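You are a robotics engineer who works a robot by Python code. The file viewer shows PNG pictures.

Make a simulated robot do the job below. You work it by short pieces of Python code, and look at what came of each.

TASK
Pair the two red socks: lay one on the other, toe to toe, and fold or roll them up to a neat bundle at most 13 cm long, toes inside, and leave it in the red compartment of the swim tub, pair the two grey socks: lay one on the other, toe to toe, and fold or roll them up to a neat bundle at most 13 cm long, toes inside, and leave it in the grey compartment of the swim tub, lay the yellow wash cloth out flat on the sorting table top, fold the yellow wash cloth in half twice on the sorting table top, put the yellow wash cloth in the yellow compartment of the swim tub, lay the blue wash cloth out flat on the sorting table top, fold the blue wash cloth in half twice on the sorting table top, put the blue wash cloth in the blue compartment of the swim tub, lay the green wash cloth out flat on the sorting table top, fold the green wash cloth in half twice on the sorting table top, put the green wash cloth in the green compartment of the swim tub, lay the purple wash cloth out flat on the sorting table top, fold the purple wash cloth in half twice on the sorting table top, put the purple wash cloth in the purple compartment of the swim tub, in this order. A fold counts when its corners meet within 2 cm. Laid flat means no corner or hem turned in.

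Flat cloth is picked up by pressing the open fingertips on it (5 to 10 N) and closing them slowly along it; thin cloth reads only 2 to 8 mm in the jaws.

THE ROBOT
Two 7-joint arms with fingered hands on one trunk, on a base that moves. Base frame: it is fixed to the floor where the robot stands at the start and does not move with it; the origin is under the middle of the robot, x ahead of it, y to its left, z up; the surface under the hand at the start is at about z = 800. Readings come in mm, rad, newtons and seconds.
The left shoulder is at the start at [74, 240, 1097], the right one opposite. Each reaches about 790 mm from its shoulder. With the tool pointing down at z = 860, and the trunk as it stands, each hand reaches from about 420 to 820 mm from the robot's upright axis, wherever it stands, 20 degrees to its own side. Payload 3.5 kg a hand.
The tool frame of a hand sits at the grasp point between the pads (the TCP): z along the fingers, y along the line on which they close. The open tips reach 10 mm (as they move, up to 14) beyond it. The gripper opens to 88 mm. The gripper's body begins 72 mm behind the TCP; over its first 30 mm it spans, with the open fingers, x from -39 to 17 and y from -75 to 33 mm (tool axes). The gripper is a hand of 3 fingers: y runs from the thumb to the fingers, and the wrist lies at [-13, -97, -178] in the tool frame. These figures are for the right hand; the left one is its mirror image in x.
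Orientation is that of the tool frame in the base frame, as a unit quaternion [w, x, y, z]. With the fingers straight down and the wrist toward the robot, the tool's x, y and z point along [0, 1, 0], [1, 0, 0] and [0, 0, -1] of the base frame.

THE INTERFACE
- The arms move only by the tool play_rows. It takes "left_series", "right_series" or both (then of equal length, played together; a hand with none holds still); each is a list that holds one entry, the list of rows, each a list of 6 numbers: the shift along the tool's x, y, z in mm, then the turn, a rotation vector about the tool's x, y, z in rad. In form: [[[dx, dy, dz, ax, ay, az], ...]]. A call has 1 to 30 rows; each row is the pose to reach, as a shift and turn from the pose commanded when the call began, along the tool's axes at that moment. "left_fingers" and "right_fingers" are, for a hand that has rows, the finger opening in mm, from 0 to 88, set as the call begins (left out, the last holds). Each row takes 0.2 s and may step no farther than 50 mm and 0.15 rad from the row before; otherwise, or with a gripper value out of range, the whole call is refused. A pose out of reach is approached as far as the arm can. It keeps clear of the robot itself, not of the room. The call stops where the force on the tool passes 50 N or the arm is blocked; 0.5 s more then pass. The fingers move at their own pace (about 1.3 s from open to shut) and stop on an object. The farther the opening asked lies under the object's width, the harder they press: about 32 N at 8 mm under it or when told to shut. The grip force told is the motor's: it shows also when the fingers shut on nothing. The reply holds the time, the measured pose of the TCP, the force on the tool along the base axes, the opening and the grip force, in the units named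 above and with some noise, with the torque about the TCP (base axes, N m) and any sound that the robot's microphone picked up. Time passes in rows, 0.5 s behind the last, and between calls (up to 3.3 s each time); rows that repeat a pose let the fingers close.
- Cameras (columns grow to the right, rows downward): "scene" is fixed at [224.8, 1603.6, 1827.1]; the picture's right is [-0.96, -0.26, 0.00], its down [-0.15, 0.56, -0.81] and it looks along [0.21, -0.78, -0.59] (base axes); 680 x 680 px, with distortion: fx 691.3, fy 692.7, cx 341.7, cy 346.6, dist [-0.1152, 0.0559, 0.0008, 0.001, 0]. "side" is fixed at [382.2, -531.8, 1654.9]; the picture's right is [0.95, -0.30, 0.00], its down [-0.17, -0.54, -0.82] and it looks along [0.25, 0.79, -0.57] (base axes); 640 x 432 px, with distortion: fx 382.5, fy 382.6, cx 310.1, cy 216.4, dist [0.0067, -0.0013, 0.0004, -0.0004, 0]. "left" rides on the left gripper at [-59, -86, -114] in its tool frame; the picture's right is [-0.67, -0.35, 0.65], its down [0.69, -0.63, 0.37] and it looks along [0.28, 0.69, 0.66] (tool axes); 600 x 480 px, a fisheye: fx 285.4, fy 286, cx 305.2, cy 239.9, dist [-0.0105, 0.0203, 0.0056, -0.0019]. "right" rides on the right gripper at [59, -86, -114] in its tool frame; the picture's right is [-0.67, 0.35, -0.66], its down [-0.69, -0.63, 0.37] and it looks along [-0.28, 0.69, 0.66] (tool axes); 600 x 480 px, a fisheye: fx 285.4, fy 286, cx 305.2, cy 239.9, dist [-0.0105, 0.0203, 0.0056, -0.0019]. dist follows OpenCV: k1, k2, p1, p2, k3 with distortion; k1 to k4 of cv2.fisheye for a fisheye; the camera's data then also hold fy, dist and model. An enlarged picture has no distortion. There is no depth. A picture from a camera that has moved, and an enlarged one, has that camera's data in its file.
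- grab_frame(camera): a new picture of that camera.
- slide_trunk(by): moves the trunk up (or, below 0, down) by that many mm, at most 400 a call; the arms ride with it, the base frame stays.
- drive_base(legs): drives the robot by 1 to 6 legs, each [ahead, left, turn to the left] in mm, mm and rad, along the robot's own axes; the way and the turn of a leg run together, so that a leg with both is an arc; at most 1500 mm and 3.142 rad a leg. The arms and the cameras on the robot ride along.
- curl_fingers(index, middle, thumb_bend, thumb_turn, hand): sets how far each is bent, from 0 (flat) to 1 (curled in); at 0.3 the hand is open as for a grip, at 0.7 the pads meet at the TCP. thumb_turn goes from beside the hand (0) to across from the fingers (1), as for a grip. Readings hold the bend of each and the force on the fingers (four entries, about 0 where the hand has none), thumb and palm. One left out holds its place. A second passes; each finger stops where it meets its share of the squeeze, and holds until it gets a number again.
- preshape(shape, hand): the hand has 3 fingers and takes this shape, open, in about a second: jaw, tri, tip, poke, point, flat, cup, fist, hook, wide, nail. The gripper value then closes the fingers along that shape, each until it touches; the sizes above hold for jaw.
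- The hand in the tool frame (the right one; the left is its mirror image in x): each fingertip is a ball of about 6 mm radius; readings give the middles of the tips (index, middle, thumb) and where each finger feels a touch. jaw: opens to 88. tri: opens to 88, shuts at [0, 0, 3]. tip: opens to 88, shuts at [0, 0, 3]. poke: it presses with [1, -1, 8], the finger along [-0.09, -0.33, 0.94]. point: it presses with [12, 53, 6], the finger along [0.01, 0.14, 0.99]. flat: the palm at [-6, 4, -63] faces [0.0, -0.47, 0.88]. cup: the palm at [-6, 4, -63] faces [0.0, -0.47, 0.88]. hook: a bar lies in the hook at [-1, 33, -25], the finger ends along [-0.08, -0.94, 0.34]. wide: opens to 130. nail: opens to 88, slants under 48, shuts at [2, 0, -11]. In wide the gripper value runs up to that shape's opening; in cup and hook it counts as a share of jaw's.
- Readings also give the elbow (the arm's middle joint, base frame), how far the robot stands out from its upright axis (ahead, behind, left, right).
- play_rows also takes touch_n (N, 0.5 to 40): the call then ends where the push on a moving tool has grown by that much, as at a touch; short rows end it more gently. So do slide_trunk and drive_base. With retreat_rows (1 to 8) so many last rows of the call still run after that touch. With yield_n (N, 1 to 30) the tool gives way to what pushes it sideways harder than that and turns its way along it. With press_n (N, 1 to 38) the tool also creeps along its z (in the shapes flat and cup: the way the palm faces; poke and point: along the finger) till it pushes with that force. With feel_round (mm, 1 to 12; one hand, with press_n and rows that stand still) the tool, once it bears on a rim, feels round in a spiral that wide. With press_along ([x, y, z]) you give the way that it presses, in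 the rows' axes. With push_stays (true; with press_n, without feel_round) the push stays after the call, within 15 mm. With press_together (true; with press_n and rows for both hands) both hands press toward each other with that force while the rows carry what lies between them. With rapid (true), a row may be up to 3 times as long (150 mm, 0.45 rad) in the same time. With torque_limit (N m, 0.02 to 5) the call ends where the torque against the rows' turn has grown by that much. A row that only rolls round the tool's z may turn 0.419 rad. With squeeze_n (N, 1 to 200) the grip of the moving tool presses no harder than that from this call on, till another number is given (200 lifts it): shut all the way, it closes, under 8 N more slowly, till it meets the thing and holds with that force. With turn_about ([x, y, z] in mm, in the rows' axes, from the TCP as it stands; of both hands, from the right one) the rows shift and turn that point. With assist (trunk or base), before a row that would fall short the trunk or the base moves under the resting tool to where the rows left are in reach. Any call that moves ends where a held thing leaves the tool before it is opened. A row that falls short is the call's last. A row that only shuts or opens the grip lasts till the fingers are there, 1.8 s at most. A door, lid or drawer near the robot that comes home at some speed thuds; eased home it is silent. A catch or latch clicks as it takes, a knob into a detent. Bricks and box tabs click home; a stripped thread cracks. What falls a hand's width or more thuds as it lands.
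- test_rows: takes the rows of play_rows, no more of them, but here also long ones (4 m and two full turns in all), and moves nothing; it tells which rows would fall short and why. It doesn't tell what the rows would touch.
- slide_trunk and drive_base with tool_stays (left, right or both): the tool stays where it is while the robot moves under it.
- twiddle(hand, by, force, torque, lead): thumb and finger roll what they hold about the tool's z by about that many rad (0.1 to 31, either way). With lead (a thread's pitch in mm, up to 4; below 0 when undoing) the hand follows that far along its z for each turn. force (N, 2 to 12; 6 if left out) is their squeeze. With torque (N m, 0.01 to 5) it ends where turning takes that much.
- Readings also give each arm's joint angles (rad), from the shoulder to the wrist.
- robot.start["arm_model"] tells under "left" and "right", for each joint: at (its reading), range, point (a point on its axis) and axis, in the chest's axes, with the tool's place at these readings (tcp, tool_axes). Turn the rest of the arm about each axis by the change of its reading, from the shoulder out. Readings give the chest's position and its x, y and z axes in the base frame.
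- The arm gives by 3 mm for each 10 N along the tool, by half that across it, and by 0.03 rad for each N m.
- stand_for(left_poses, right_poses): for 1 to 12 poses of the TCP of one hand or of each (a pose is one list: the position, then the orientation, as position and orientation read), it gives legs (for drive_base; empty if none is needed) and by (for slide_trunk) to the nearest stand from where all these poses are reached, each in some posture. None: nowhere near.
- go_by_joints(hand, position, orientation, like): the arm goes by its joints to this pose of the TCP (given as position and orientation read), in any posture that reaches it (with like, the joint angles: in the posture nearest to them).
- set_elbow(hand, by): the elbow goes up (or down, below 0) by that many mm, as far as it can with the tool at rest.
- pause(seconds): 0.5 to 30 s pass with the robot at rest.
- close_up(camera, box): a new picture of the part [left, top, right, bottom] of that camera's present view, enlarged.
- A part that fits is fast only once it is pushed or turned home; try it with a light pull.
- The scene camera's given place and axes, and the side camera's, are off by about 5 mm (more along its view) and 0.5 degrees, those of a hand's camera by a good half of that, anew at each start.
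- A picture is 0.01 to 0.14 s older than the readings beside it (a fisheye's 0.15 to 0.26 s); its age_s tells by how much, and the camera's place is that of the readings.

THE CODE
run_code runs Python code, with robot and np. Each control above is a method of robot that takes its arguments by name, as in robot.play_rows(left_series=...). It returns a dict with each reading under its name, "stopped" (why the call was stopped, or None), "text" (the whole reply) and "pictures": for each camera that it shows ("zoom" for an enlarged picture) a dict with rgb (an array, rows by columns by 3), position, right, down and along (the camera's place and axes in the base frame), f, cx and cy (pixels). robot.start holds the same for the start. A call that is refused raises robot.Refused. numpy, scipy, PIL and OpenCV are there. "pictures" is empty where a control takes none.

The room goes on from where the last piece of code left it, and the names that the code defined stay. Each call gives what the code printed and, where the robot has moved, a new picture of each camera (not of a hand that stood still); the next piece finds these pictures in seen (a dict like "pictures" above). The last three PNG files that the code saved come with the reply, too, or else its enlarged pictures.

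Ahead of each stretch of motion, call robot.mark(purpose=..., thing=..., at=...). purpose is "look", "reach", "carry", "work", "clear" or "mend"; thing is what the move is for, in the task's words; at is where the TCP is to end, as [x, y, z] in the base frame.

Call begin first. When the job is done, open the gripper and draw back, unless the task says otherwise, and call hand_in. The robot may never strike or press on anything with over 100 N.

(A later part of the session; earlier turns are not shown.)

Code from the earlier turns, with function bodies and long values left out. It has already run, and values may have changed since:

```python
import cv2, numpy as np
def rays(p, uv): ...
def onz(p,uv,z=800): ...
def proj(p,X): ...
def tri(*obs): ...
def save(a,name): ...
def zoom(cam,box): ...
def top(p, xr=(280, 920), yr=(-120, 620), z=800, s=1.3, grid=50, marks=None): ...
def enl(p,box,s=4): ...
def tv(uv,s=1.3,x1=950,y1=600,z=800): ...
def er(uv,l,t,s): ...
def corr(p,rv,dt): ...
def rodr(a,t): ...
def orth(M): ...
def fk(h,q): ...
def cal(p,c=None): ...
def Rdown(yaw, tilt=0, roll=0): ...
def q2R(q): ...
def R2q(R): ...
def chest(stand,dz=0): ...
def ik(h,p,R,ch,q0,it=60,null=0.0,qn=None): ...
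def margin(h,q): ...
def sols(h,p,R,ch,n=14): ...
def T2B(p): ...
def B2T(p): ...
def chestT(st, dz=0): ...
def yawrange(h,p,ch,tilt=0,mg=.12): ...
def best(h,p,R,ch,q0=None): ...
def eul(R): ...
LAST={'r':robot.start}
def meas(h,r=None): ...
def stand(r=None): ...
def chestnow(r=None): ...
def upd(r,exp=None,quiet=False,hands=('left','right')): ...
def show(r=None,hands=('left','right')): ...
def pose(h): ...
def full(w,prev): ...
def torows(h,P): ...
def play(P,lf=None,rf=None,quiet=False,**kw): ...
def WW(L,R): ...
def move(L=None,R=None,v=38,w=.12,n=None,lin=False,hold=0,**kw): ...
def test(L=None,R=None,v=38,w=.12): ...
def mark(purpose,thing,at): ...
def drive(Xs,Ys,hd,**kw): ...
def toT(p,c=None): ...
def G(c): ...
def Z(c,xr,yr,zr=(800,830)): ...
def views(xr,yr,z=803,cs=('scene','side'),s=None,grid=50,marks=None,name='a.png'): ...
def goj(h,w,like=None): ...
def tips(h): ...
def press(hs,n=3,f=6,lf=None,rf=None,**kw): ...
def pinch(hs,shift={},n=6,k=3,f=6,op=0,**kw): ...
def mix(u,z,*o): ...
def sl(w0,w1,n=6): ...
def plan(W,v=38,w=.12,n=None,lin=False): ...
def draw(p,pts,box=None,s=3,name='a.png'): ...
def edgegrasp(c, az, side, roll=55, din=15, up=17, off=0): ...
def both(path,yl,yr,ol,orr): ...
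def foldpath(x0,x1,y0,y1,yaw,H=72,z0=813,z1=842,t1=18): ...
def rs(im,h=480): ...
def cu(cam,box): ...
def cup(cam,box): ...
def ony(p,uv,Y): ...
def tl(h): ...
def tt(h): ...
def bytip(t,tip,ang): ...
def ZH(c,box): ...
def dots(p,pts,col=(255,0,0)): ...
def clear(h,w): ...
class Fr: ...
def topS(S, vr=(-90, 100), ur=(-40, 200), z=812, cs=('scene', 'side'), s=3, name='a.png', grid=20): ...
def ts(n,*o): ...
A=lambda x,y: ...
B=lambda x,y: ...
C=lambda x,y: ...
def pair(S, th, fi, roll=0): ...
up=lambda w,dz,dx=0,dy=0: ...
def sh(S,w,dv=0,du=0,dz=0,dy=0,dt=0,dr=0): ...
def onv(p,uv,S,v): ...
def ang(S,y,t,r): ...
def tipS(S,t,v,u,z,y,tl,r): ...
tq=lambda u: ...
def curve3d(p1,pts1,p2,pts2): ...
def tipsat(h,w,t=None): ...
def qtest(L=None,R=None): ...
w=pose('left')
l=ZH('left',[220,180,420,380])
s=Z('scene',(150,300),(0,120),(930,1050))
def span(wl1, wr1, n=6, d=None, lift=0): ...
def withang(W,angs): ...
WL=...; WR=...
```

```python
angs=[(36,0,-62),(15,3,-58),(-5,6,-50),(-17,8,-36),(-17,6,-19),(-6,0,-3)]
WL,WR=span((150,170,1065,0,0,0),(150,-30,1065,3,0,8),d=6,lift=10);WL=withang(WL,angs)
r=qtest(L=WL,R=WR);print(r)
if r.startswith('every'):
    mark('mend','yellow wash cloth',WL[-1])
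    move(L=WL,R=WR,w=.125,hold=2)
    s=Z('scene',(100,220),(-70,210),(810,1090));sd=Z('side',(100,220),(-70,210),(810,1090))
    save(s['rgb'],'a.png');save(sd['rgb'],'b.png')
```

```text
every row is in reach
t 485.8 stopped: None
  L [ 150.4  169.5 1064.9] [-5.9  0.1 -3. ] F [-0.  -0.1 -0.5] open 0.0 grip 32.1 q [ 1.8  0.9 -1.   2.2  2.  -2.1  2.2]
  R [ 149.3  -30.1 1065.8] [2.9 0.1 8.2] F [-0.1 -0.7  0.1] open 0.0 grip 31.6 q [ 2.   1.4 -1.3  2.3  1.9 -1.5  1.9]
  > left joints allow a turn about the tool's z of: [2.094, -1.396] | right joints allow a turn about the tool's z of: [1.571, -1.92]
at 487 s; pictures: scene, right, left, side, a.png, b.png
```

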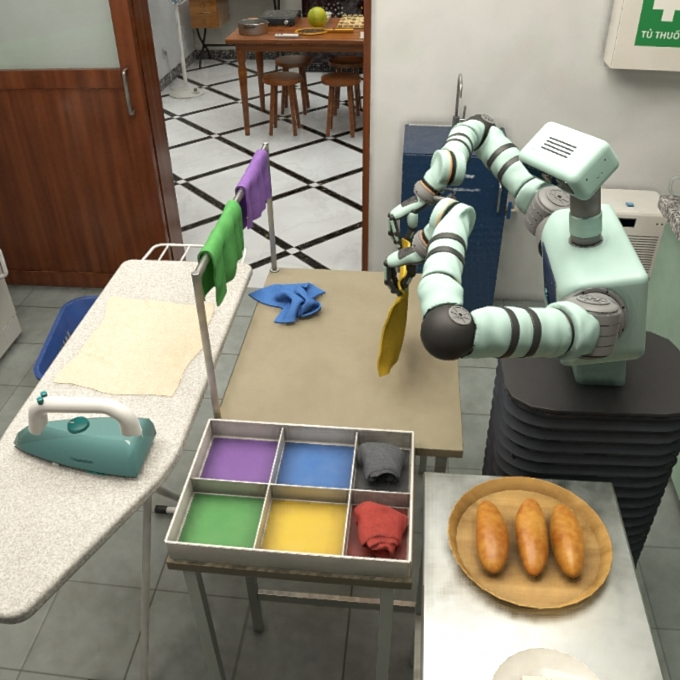

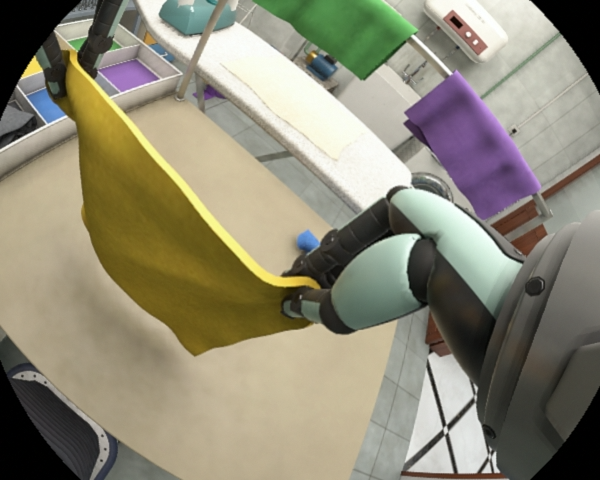

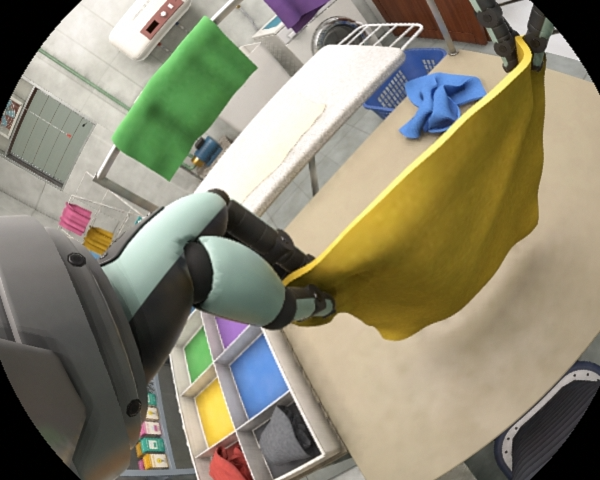

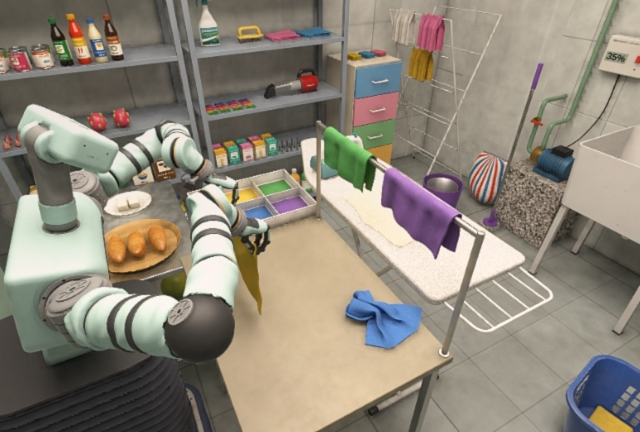

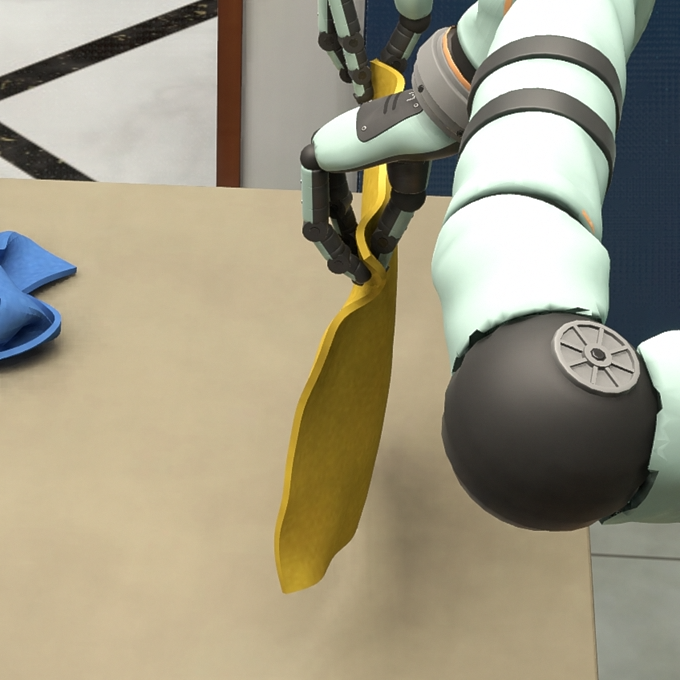

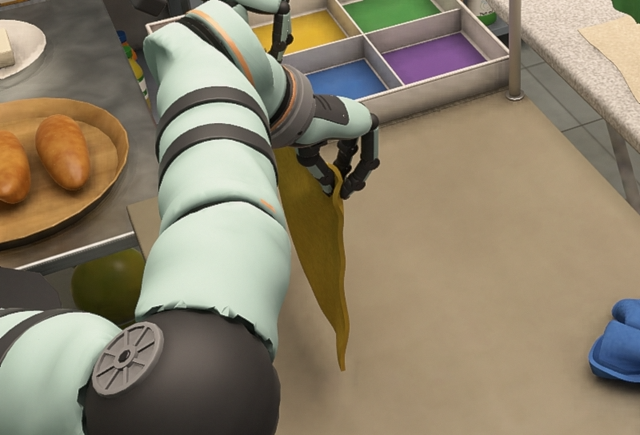

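```python
l=G('left');r2=G('right')
X,e=tri((sd,(344,370)),(r2,(197,355)));print('bottom right',X,e)
X,e=tri((s,(284,592)),(l,(392,339)));print('bottom left',X,e)
a=ZH('right',[30,20,130,130]);b=ZH('left',[470,10,570,110]);c=ZH('right',[240,230,360,350]);d=ZH('left',[250,230,370,350])
save(np.concatenate([np.concatenate([rs(a['rgb'],450),rs(b['rgb'],450)],1),np.concatenate([rs(c['rgb'],450),rs(d['rgb'],450)],1)],0),'a.png')
print(a['rgb'].shape,b['rgb'].shape)
```

```text
bottom right [139.2 -33.2 838.3] [5.8, 5.8]
bottom left [181.3 196.3 849.9] [4.4, 4.4]
(600, 600, 3) (600, 600, 3)
at 488 s; pictures: a.png
```

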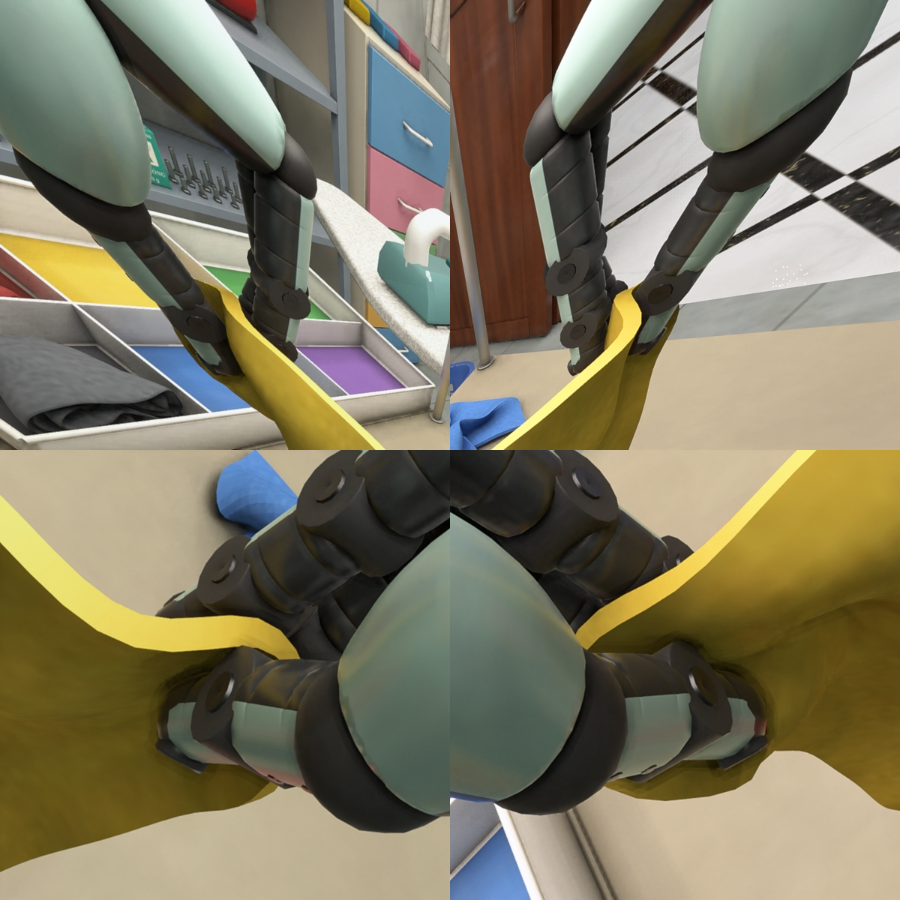

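```python
prof=[(160,1040,-8),(188,1018,-14),(235,982,-18),(285,935,-15),(315,895,-5)]
WL=[(x,171.5,z,-3,t,0) for x,z,t in prof];WR=[(x,-31.5,z,3,t,8) for x,z,t in prof]
r=qtest(L=WL,R=WR);print(r)
if r.startswith('every'):
    mark('work','yellow wash cloth',WR[-1])
    move(L=WL,R=WR,v=24)
    ps=views((120,360),(-90,230),803,cs=('scene','side','left','right'),grid=20,s=2)
```

```text
every row is in reach
t 491.4 stopped: None
  L [314.6 173.2 896.4] [-2.8 -5.4  0.2] F [ 0.2 -2.1 -0.2] open 0.0 grip 31.9 q [ 1.4  0.6 -1.   1.5  1.4 -1.8  1.6]
  R [314.9 -31.4 895.5] [ 3.2 -5.1  8.4] F [0.6 2.2 0.3] open 0.0 grip 31.9 q [ 1.6  1.  -1.3  1.7  1.5 -1.2  1.5]
  > left joints allow a turn about the tool's z of: [1.92, -1.571] | right joints allow a turn about the tool's z of: [1.745, -1.92]
scale 2
at 492 s; pictures: scene, right, left, side, a.png
```

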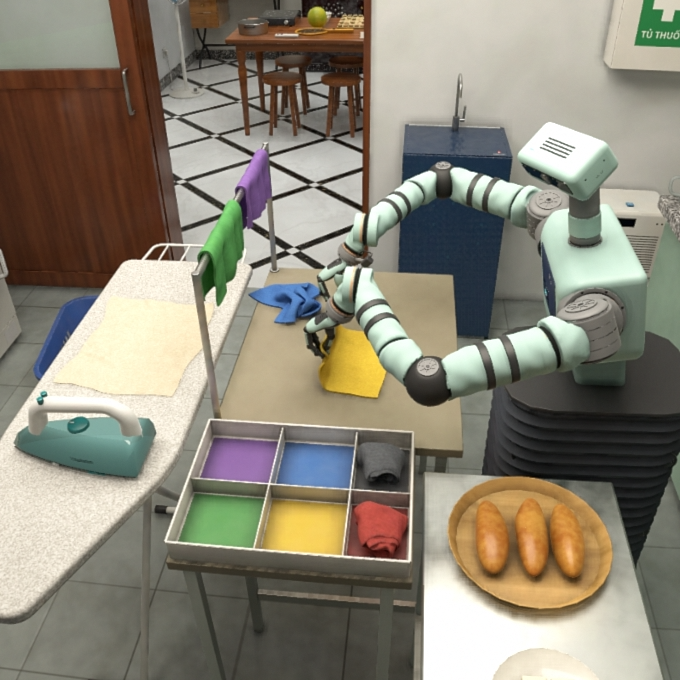

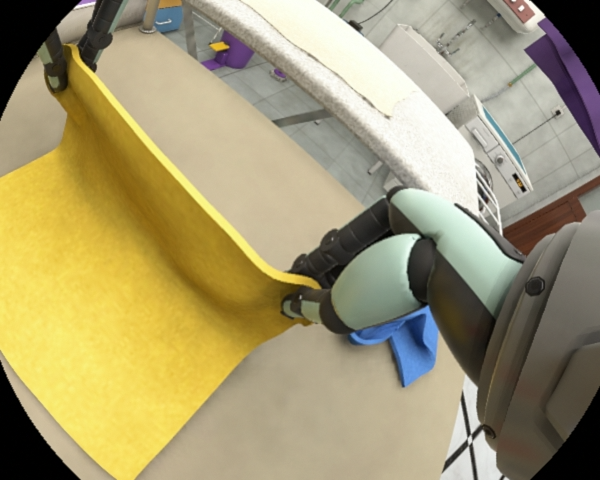

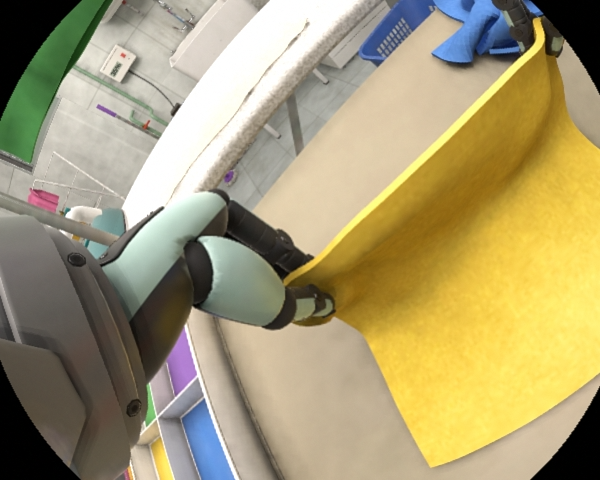

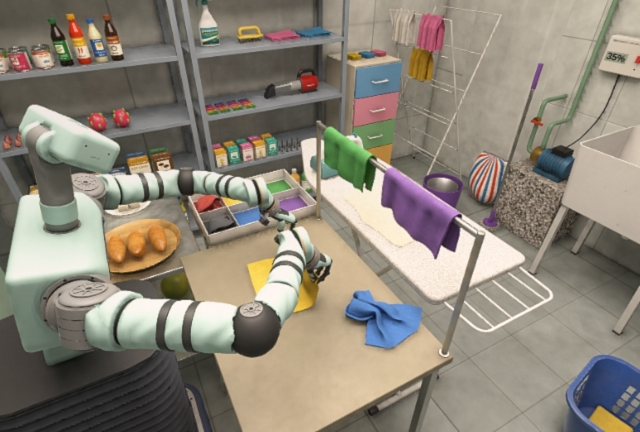

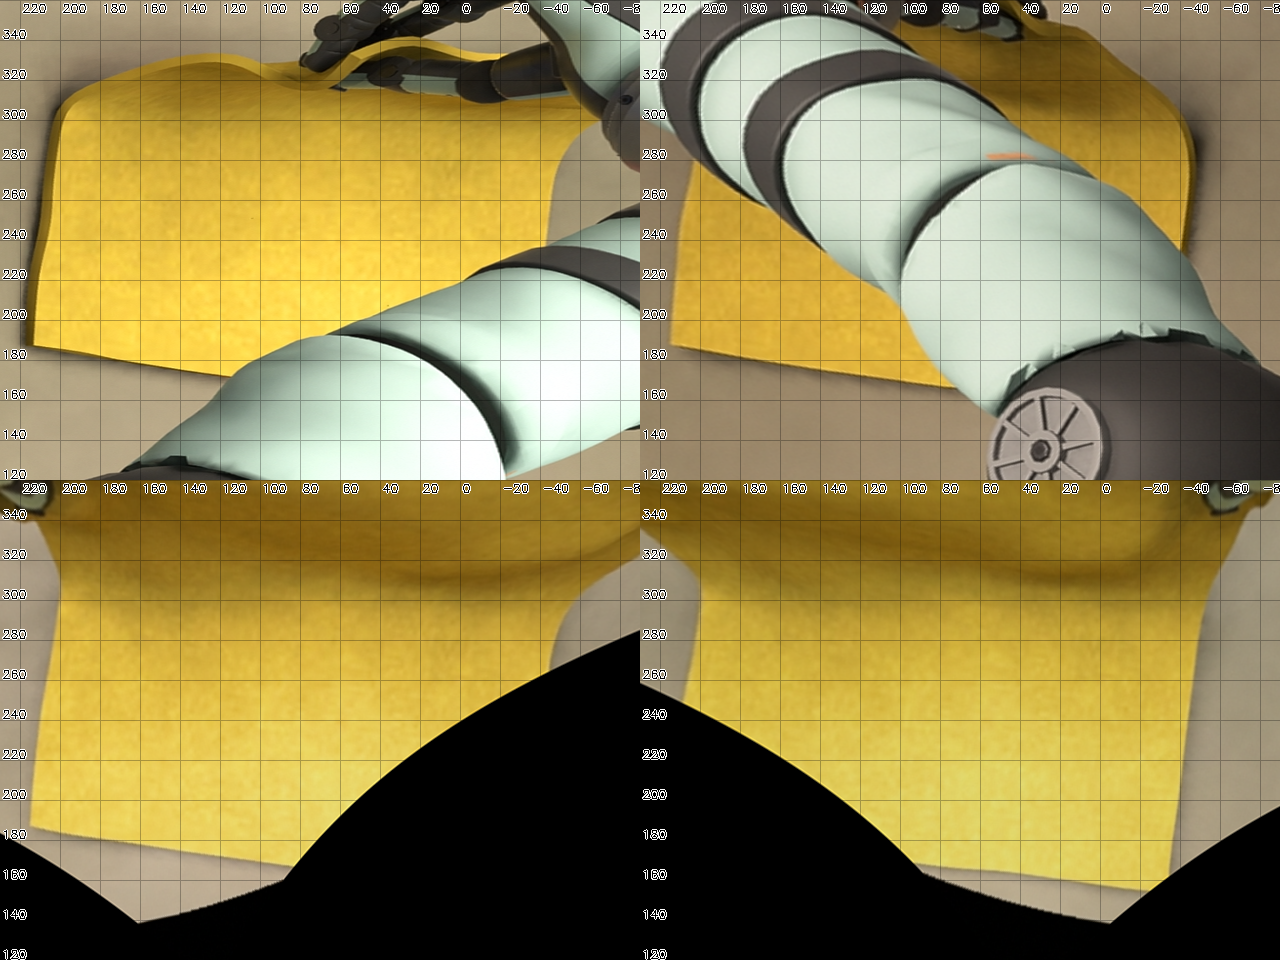

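```python
s1=Z('scene',(290,340),(150,200),(870,930));s2=Z('scene',(290,340),(-60,-10),(870,930));d1=Z('side',(290,340),(150,200),(870,930));d2=Z('side',(290,340),(-60,-10),(870,930))
ims=[rs(dots(s1,[meas('left')[0]]),450),rs(dots(s2,[meas('right')[0]]),450),rs(dots(d1,[meas('left')[0]]),450),rs(dots(d2,[meas('right')[0]]),450)]
save(np.concatenate(ims[:2],1),'a.png');save(np.concatenate(ims[2:],1),'b.png');print([i.shape for i in ims],s1['rgb'].shape,d1['rgb'].shape)
```

```text
[(450, 450, 3), (450, 450, 3), (450, 662, 3), (450, 662, 3)] (680, 680, 3) (435, 640, 3)
at 492 s; pictures: a.png, b.png
```

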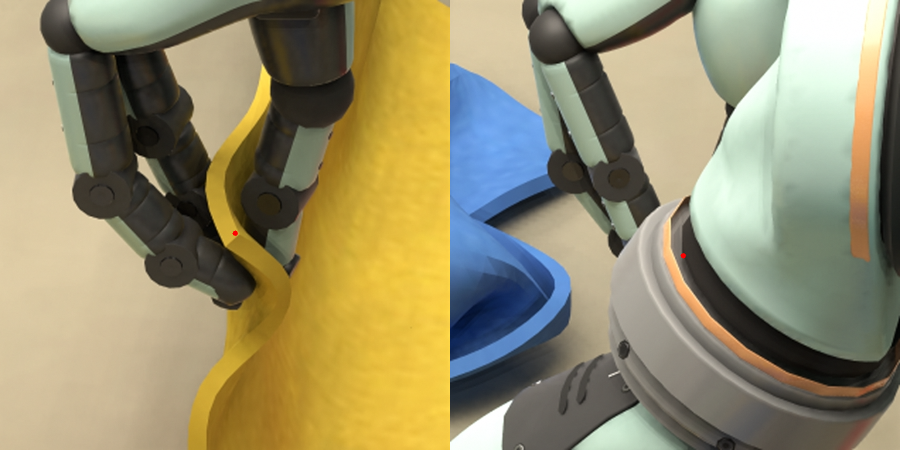

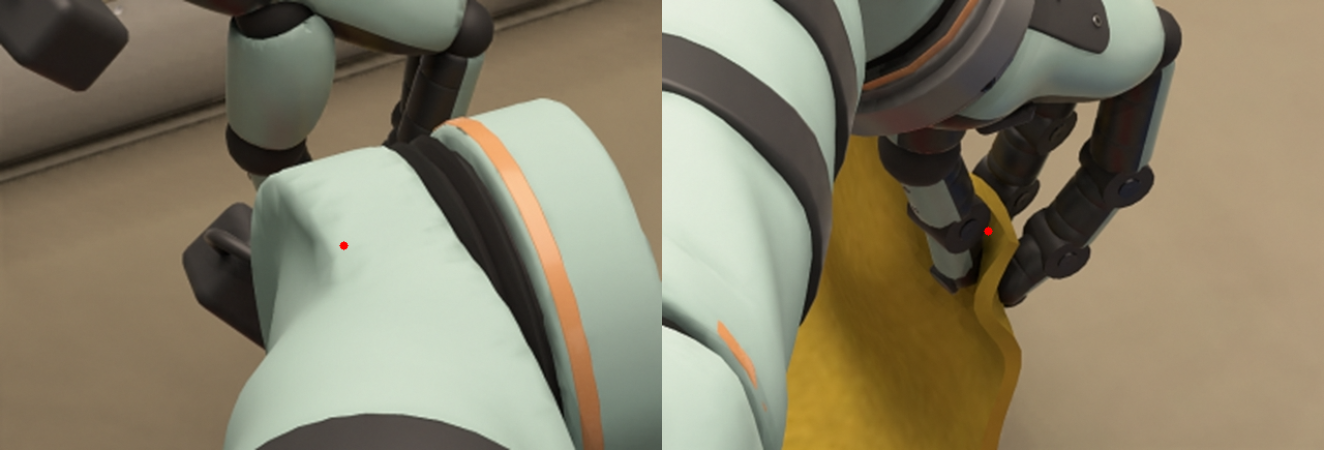

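```python
S=Fr((154,-34),-7.6)
prof=[(118,897,4),(85,890,15),(56,866,28),(38,841,37),(30,828,40)]
WL=[S.w(v,226,z,-3,t,-3) for v,z,t in prof];WR=[S.w(v,23.5,z,5,t,8) for v,z,t in prof]
print(np.round(WL[-1]),np.round(WR[-1]),clear('left',WL[-1]),clear('right',WR[-1]))
r=qtest(L=WL,R=WR);print(r)
if r.startswith('every'):
    mark('work','yellow wash cloth',WR[-1])
    move(L=WL,R=WR,v=20,w=.1)
    ps=topS(S,(-30,150),(-30,280),z=807,cs=('scene','side','left','right'),s=2)
```

```text
[214. 186. 828. -11.  40.  -3.] [187. -15. 828.  -3.  40.   8.] ('body low', array([120.9, 246.9, 833.3]), 'wrist', array([ 32.8, 242.6, 901.3]), 'cam', array([ 65.3, 159.9, 862.3])) ('body low', array([ 84.9, -58.7, 830.3]), 'wrist', array([ -1.1, -43.8, 899.3]), 'cam', array([ 45.2,  34.4, 865.5]))
every row is in reach
t 495.0 stopped: None
  L [211.8 186.1 829. ] [-10.5  39.6  -2.7] F [ 0.8 -2.  -0.7] open 0.0 grip 31.9 q [ 0.8  0.8 -1.1  2.2 -0.1 -1.4  1.9]
  R [187.2 -14.2 829.5] [-3.  40.   8.3] F [-0.1  0.3  1.2] open 0.0 grip 31.8 q [ 1.   1.  -1.5  2.3  0.1 -1.9  2.5]
  > left joints allow a turn about the tool's z of: [3.491, -1.396] | right joints allow a turn about the tool's z of: [1.571, -4.189]
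at 495 s; pictures: scene, right, left, side, a.png
```

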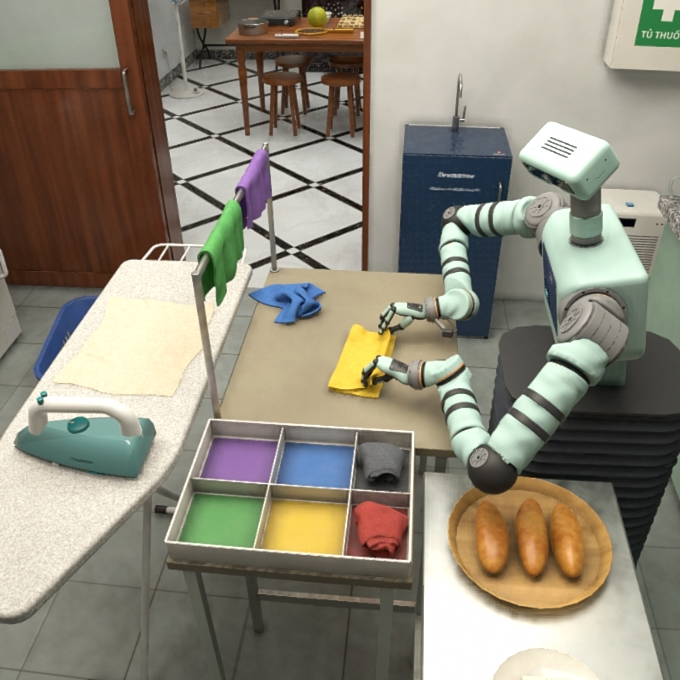

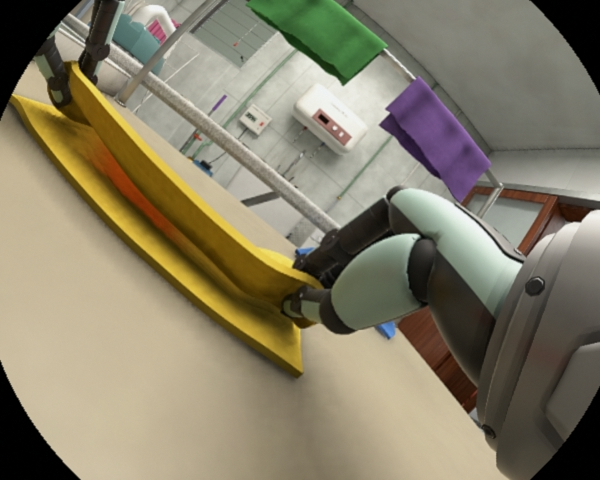

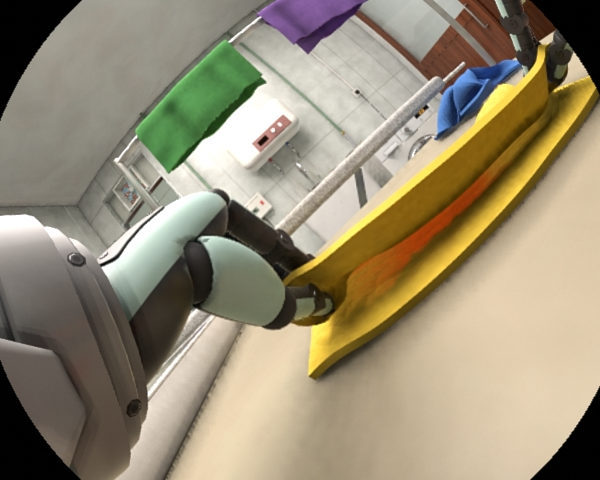

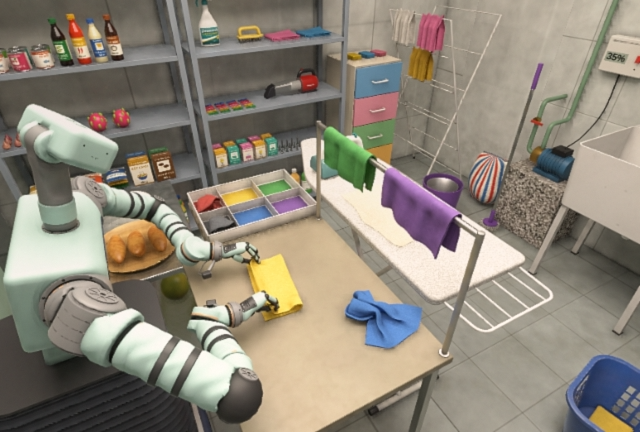

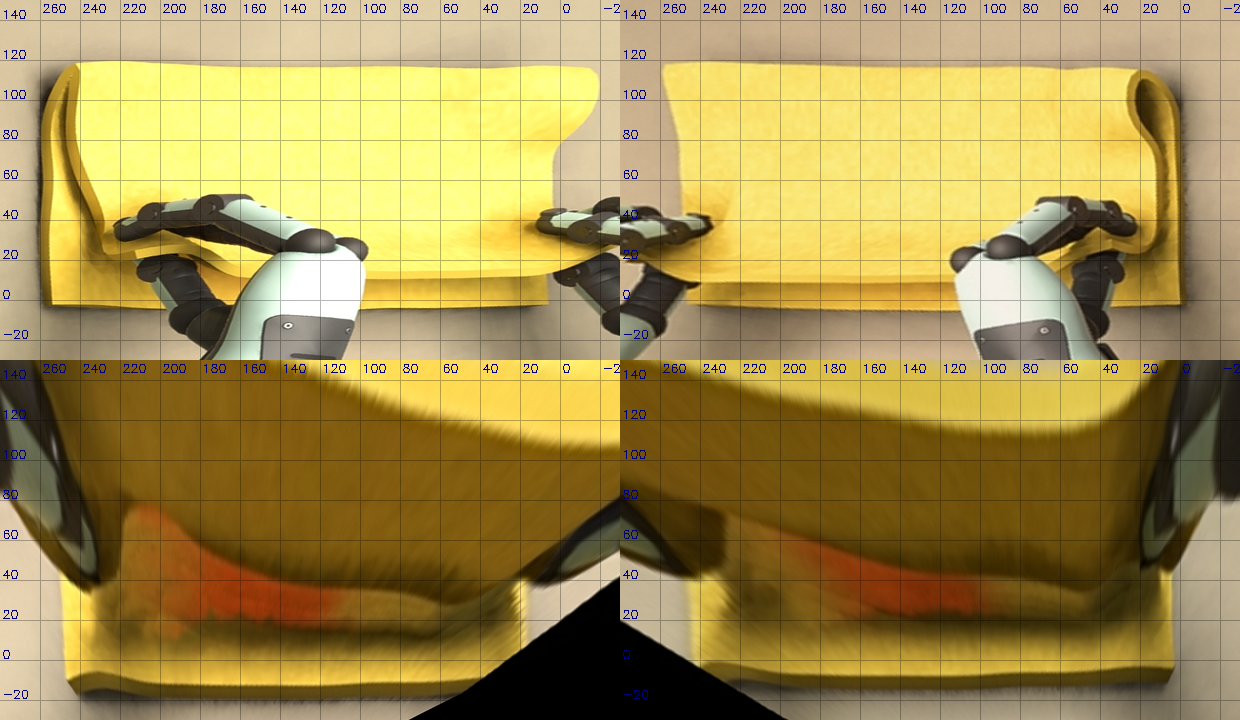

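```python
wl,wr=pose('left'),pose('right')
WL=[sh(S,wl,-2,0,2),sh(S,wl,-24,0,7),sh(S,wl,-50,10,40,0,-6),(150,290,950,-45,15,-12)]
WR=[sh(S,wr,-2,0,2),sh(S,wr,-24,0,7),sh(S,wr,-50,-5,40,0,-6),(165,-10,940,45,12,5)]
r=qtest(L=WL,R=WR);print(r)
mark('clear','yellow wash cloth',WR[-1])
move(L=WL[:1],R=WR[:1],n=2,hold=1,lf=24,rf=24,quiet=True)
P1=plan(WW(WL[1:],WR[1:]),v=26,w=.12)
play(P1)
ps=topS(S,(-30,150),(-30,280),z=807,cs=('scene','side','left','right'),s=2)
```

```text
right hand would fall short: row 4, 5, 6, 7, 8, 9, 10, 11, 12, 13 (row 4: the arm would meet the robot's body; short by 5.0 mm and 0.017 rad; another posture of the arm reaches the last pose; with assist the robot looks for a place from which the rows are in reach)
t 498.3 stopped: None
  L [162.  201.2 871.3] [-10.7  33.6  -2.9] F [ 0.  -0.4 -0.1] open 22.9 grip 0.1 q [ 0.7  0.8 -1.   2.4  0.2 -1.7  1.8]
  R [140.4 -14.5 863.4] [-2.8 35.4  8.1] F [0.8 0.4 0.1] open 25.2 grip 0.1 q [ 0.8  1.  -1.2  2.5  0.2 -1.9  2.3]
  > right hand out of reach, approached as far as the arm can: row 4 (row 4: joint 4 at its end (1 is at the shoulder); short by 7.0 mm and 0.017 rad) | left joints allow a turn about the tool's z of: [3.84, -1.222] | right joints allow a turn about the tool's z of: [1.396, 0.0]
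at 498 s; pictures: scene, right, left, side, a.png
```

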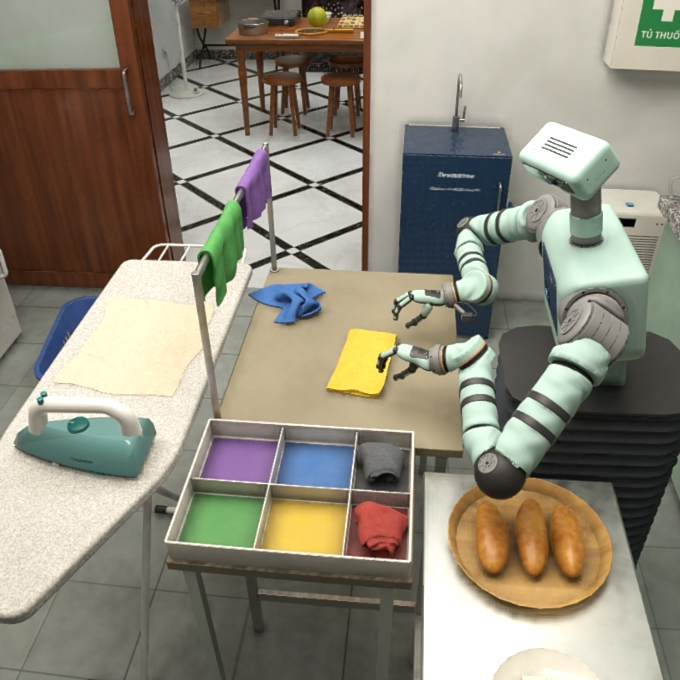

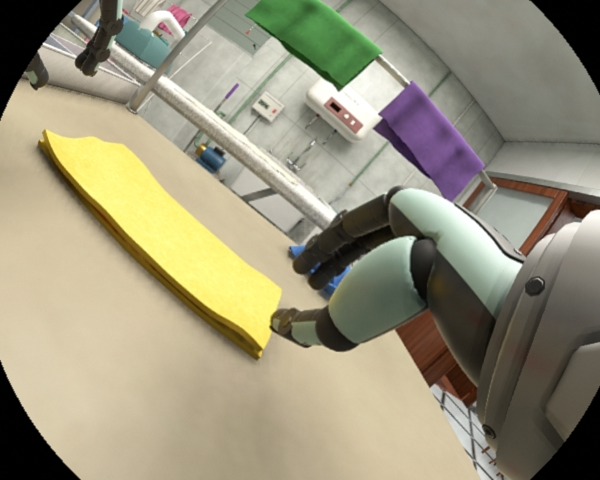

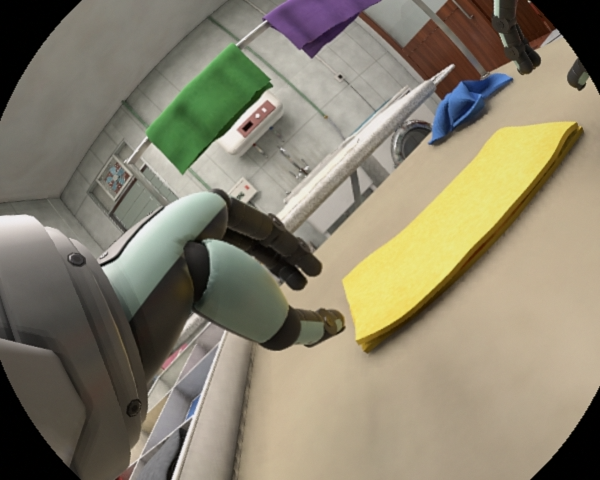

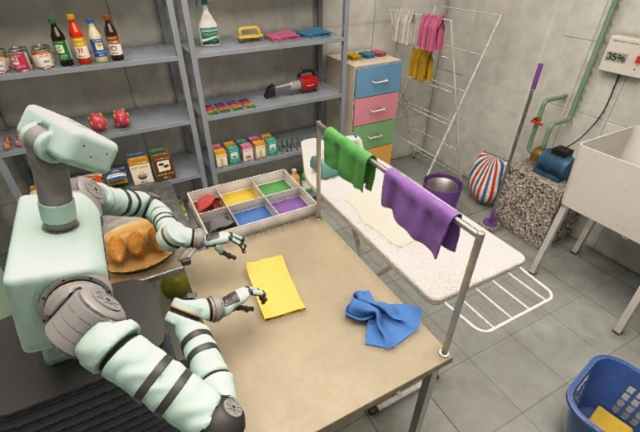

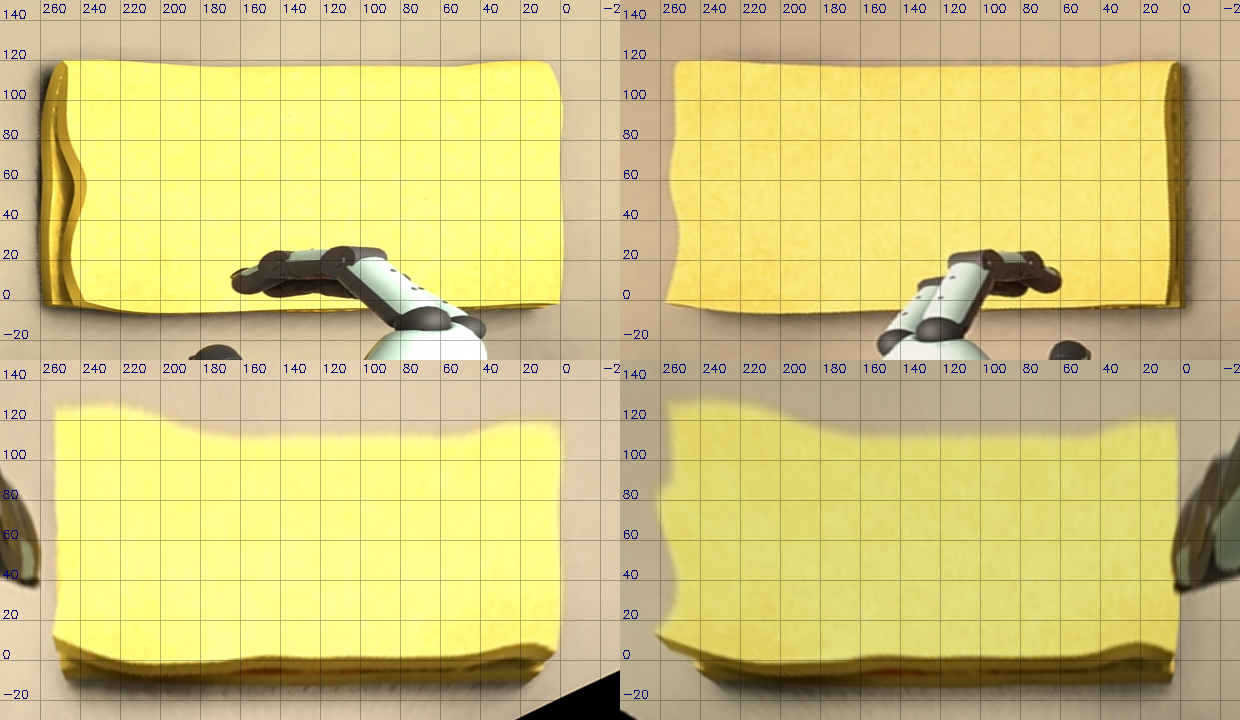

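```python
print(pose('left'),pose('right'),meas('right')[0]);print([k for k in LAST['r'].keys()])
for k,v in LAST['r'].items():
    if 'elbow' in k: print(k,B2T(v))
```

```text
[162.  201.2 871.3 -10.7  33.6  -2.9] [140.4 -14.5 863.4  -2.8  35.4   8.1] [140.4 -14.5 863.4]
['stopped', 'text', 'time_s', 'left_position', 'left_orientation', 'left_ft_force', 'left_moment', 'left_opening', 'left_finger_force', 'left_shape', 'left_bend', 'left_finger forces', 'left_fingertips', 'left_joint angles', 'left_elbow', 'right_position', 'right_orientation', 'right_ft_force', 'right_moment', 'right_opening', 'right_finger_force', 'right_shape', 'right_bend', 'right_finger forces', 'right_fingertips', 'right_joint angles', 'right_elbow', 'right hand out of reach, approached as far as the arm can', "left joints allow a turn about the tool's z of", "right joints allow a turn about the tool's z of", 'trunk travel left (down, up)', 'robot x, y, heading', 'stands out', 'chest position', 'chest axes', 'pictures']
left_elbow [-48.1 535.3 920.7]
right_elbow [ -45.7 -329.6  949.4]
at 498 s; pictures: none, as the robot has not moved
```

```python
WL=[(160,250,905,-30,22,-8),(160,290,935,-48,14,-10),(160,320,950,-58,10,-10)]
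WR=[(178,20,888,25,18,6),S.w(52,115,868,78,5,2),S.w(58,127,826,90,2,0)]
r=qtest(L=WL,R=WR);print(r)
if r.startswith('every'):
    mark('reach','yellow wash cloth',WR[-1])
    move(L=WL,R=WR,rf=70,w=.13,hold=1)
    print([np.r_[S.inv(t),t[2]].round(1) for t in tips('right')],tt('right'))
    ps=topS(S,(-30,150),(-30,280),z=809,cs=('scene','side','left','right'),s=2)
```

```text
every row is in reach
t 501.9 stopped: None
  L [160.3 323.1 948.7] [-57.9  10.   -9.9] F [ 0.9 -0.6 -0.2] open 22.9 grip 0.0 q [ 1.4  1.6 -1.3  2.1  2.4 -0.7 -0.3]
  R [227.5  85.9 825.4] [82.5  1.8  0.2] F [1.1 0.  0.3] open 69.3 grip 0.1 q [ 1.3  0.8 -1.2  1.6  1.9 -1.  -0.2]
  > left joints allow a turn about the tool's z of: [1.047, -0.349] | right joints allow a turn about the tool's z of: [2.094, -3.84]
[array([ 52.3, 169.2, 823.9]), array([ 66.2, 169.3, 822.8]), array([ 56.7,  86.7, 820.8])] [[  4.7  40.6   2.8]
 [ -9.2  40.7   3.9]
 [  0.3 -42.    3.3]]
at 502 s; pictures: scene, right, left, side, a.png
```

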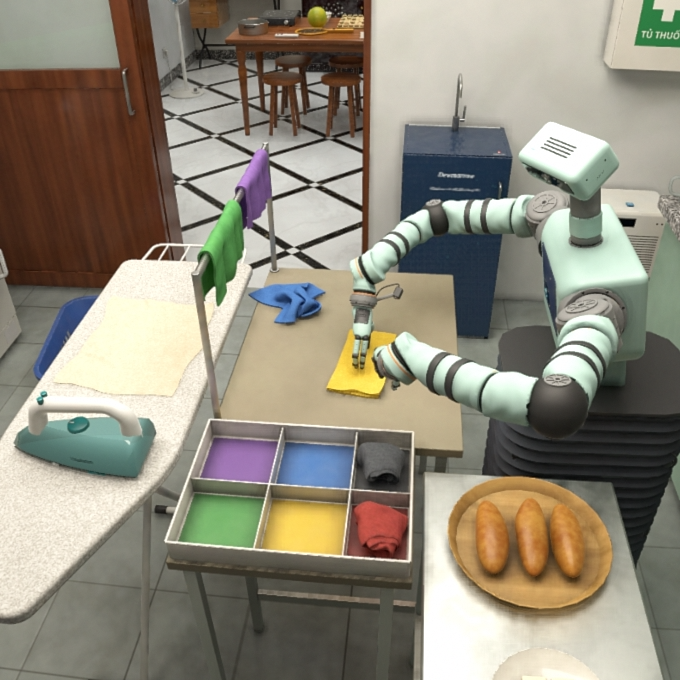

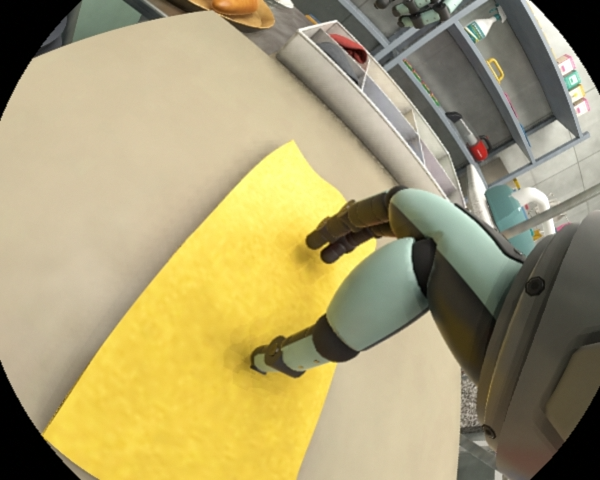

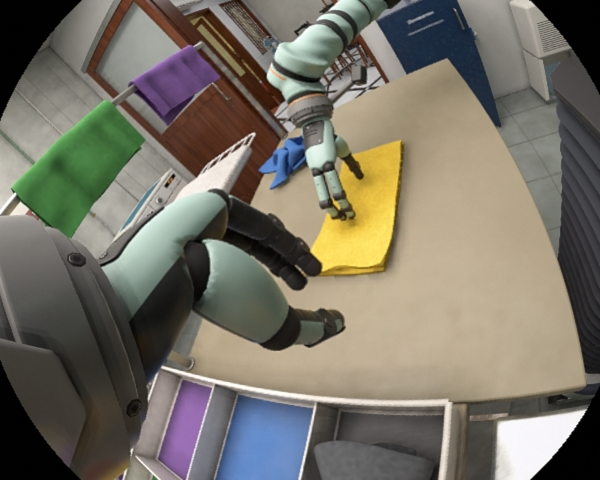

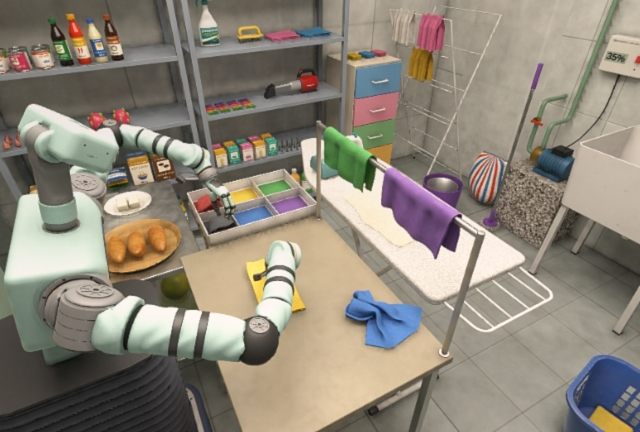

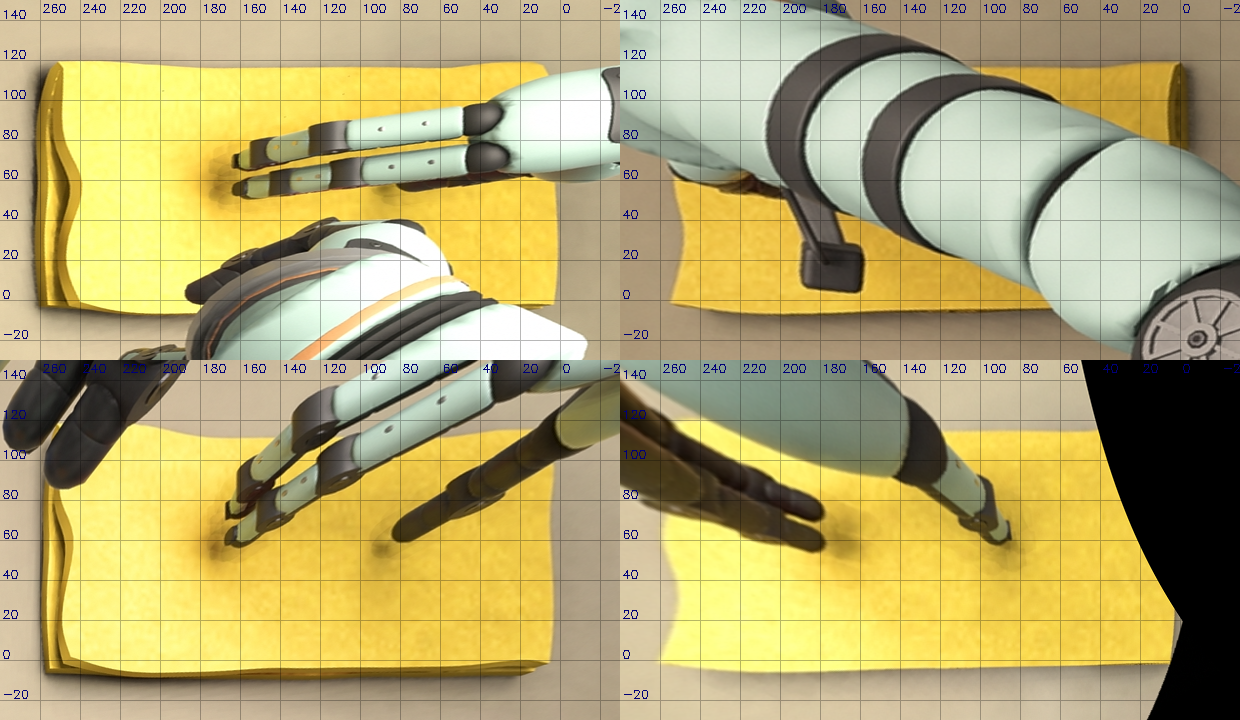

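```python
w=S.w(58,129,819,90,2,0)
move(R=[w],n=2,quiet=True)
press(['right'],n=3,f=9)
print([np.r_[S.inv(t),t[2]].round(1) for t in tips('right')])
pinch(['right'],n=8,f=8)
print([np.r_[S.inv(t),t[2]].round(1) for t in tips('right')],tt('right'))
ps=topS(S,(-30,150),(-30,280),z=809,cs=('scene','side','left','right'),s=2)
```

```text
t 503.7 stopped: None
  R [229.8  86.4 815. ] [82.2  1.5  0.1] F [-0.4 -0.6  6.7] open 69.3 grip 0.0 q [ 1.3  0.8 -1.2  1.6  1.9 -1.  -0.2]
  > right joints allow a turn about the tool's z of: [2.094, -3.84]
[array([ 54.5, 170.8, 812.5]), array([ 68.6, 170.1, 812.1]), array([ 58.9,  88. , 812.1])]
t 505.8 stopped: None
  R [230.1  86.6 815.2] [82.3  1.6  0.1] F [-0.6  0.3  8.2] open 28.6 grip 0.0 q [ 1.3  0.8 -1.2  1.6  1.9 -1.  -0.3]
  > right joints allow a turn about the tool's z of: [2.094, -3.84]
[array([ 55. , 146.1, 812.1]), array([ 67.9, 146.5, 812.8]), array([ 60. , 105.3, 812.6])] [[  4.5  16.4   3.6]
 [ -8.4  16.8   2.9]
 [ -0.6 -24.4   1.9]]
at 506 s; pictures: scene, right, side, a.png
```

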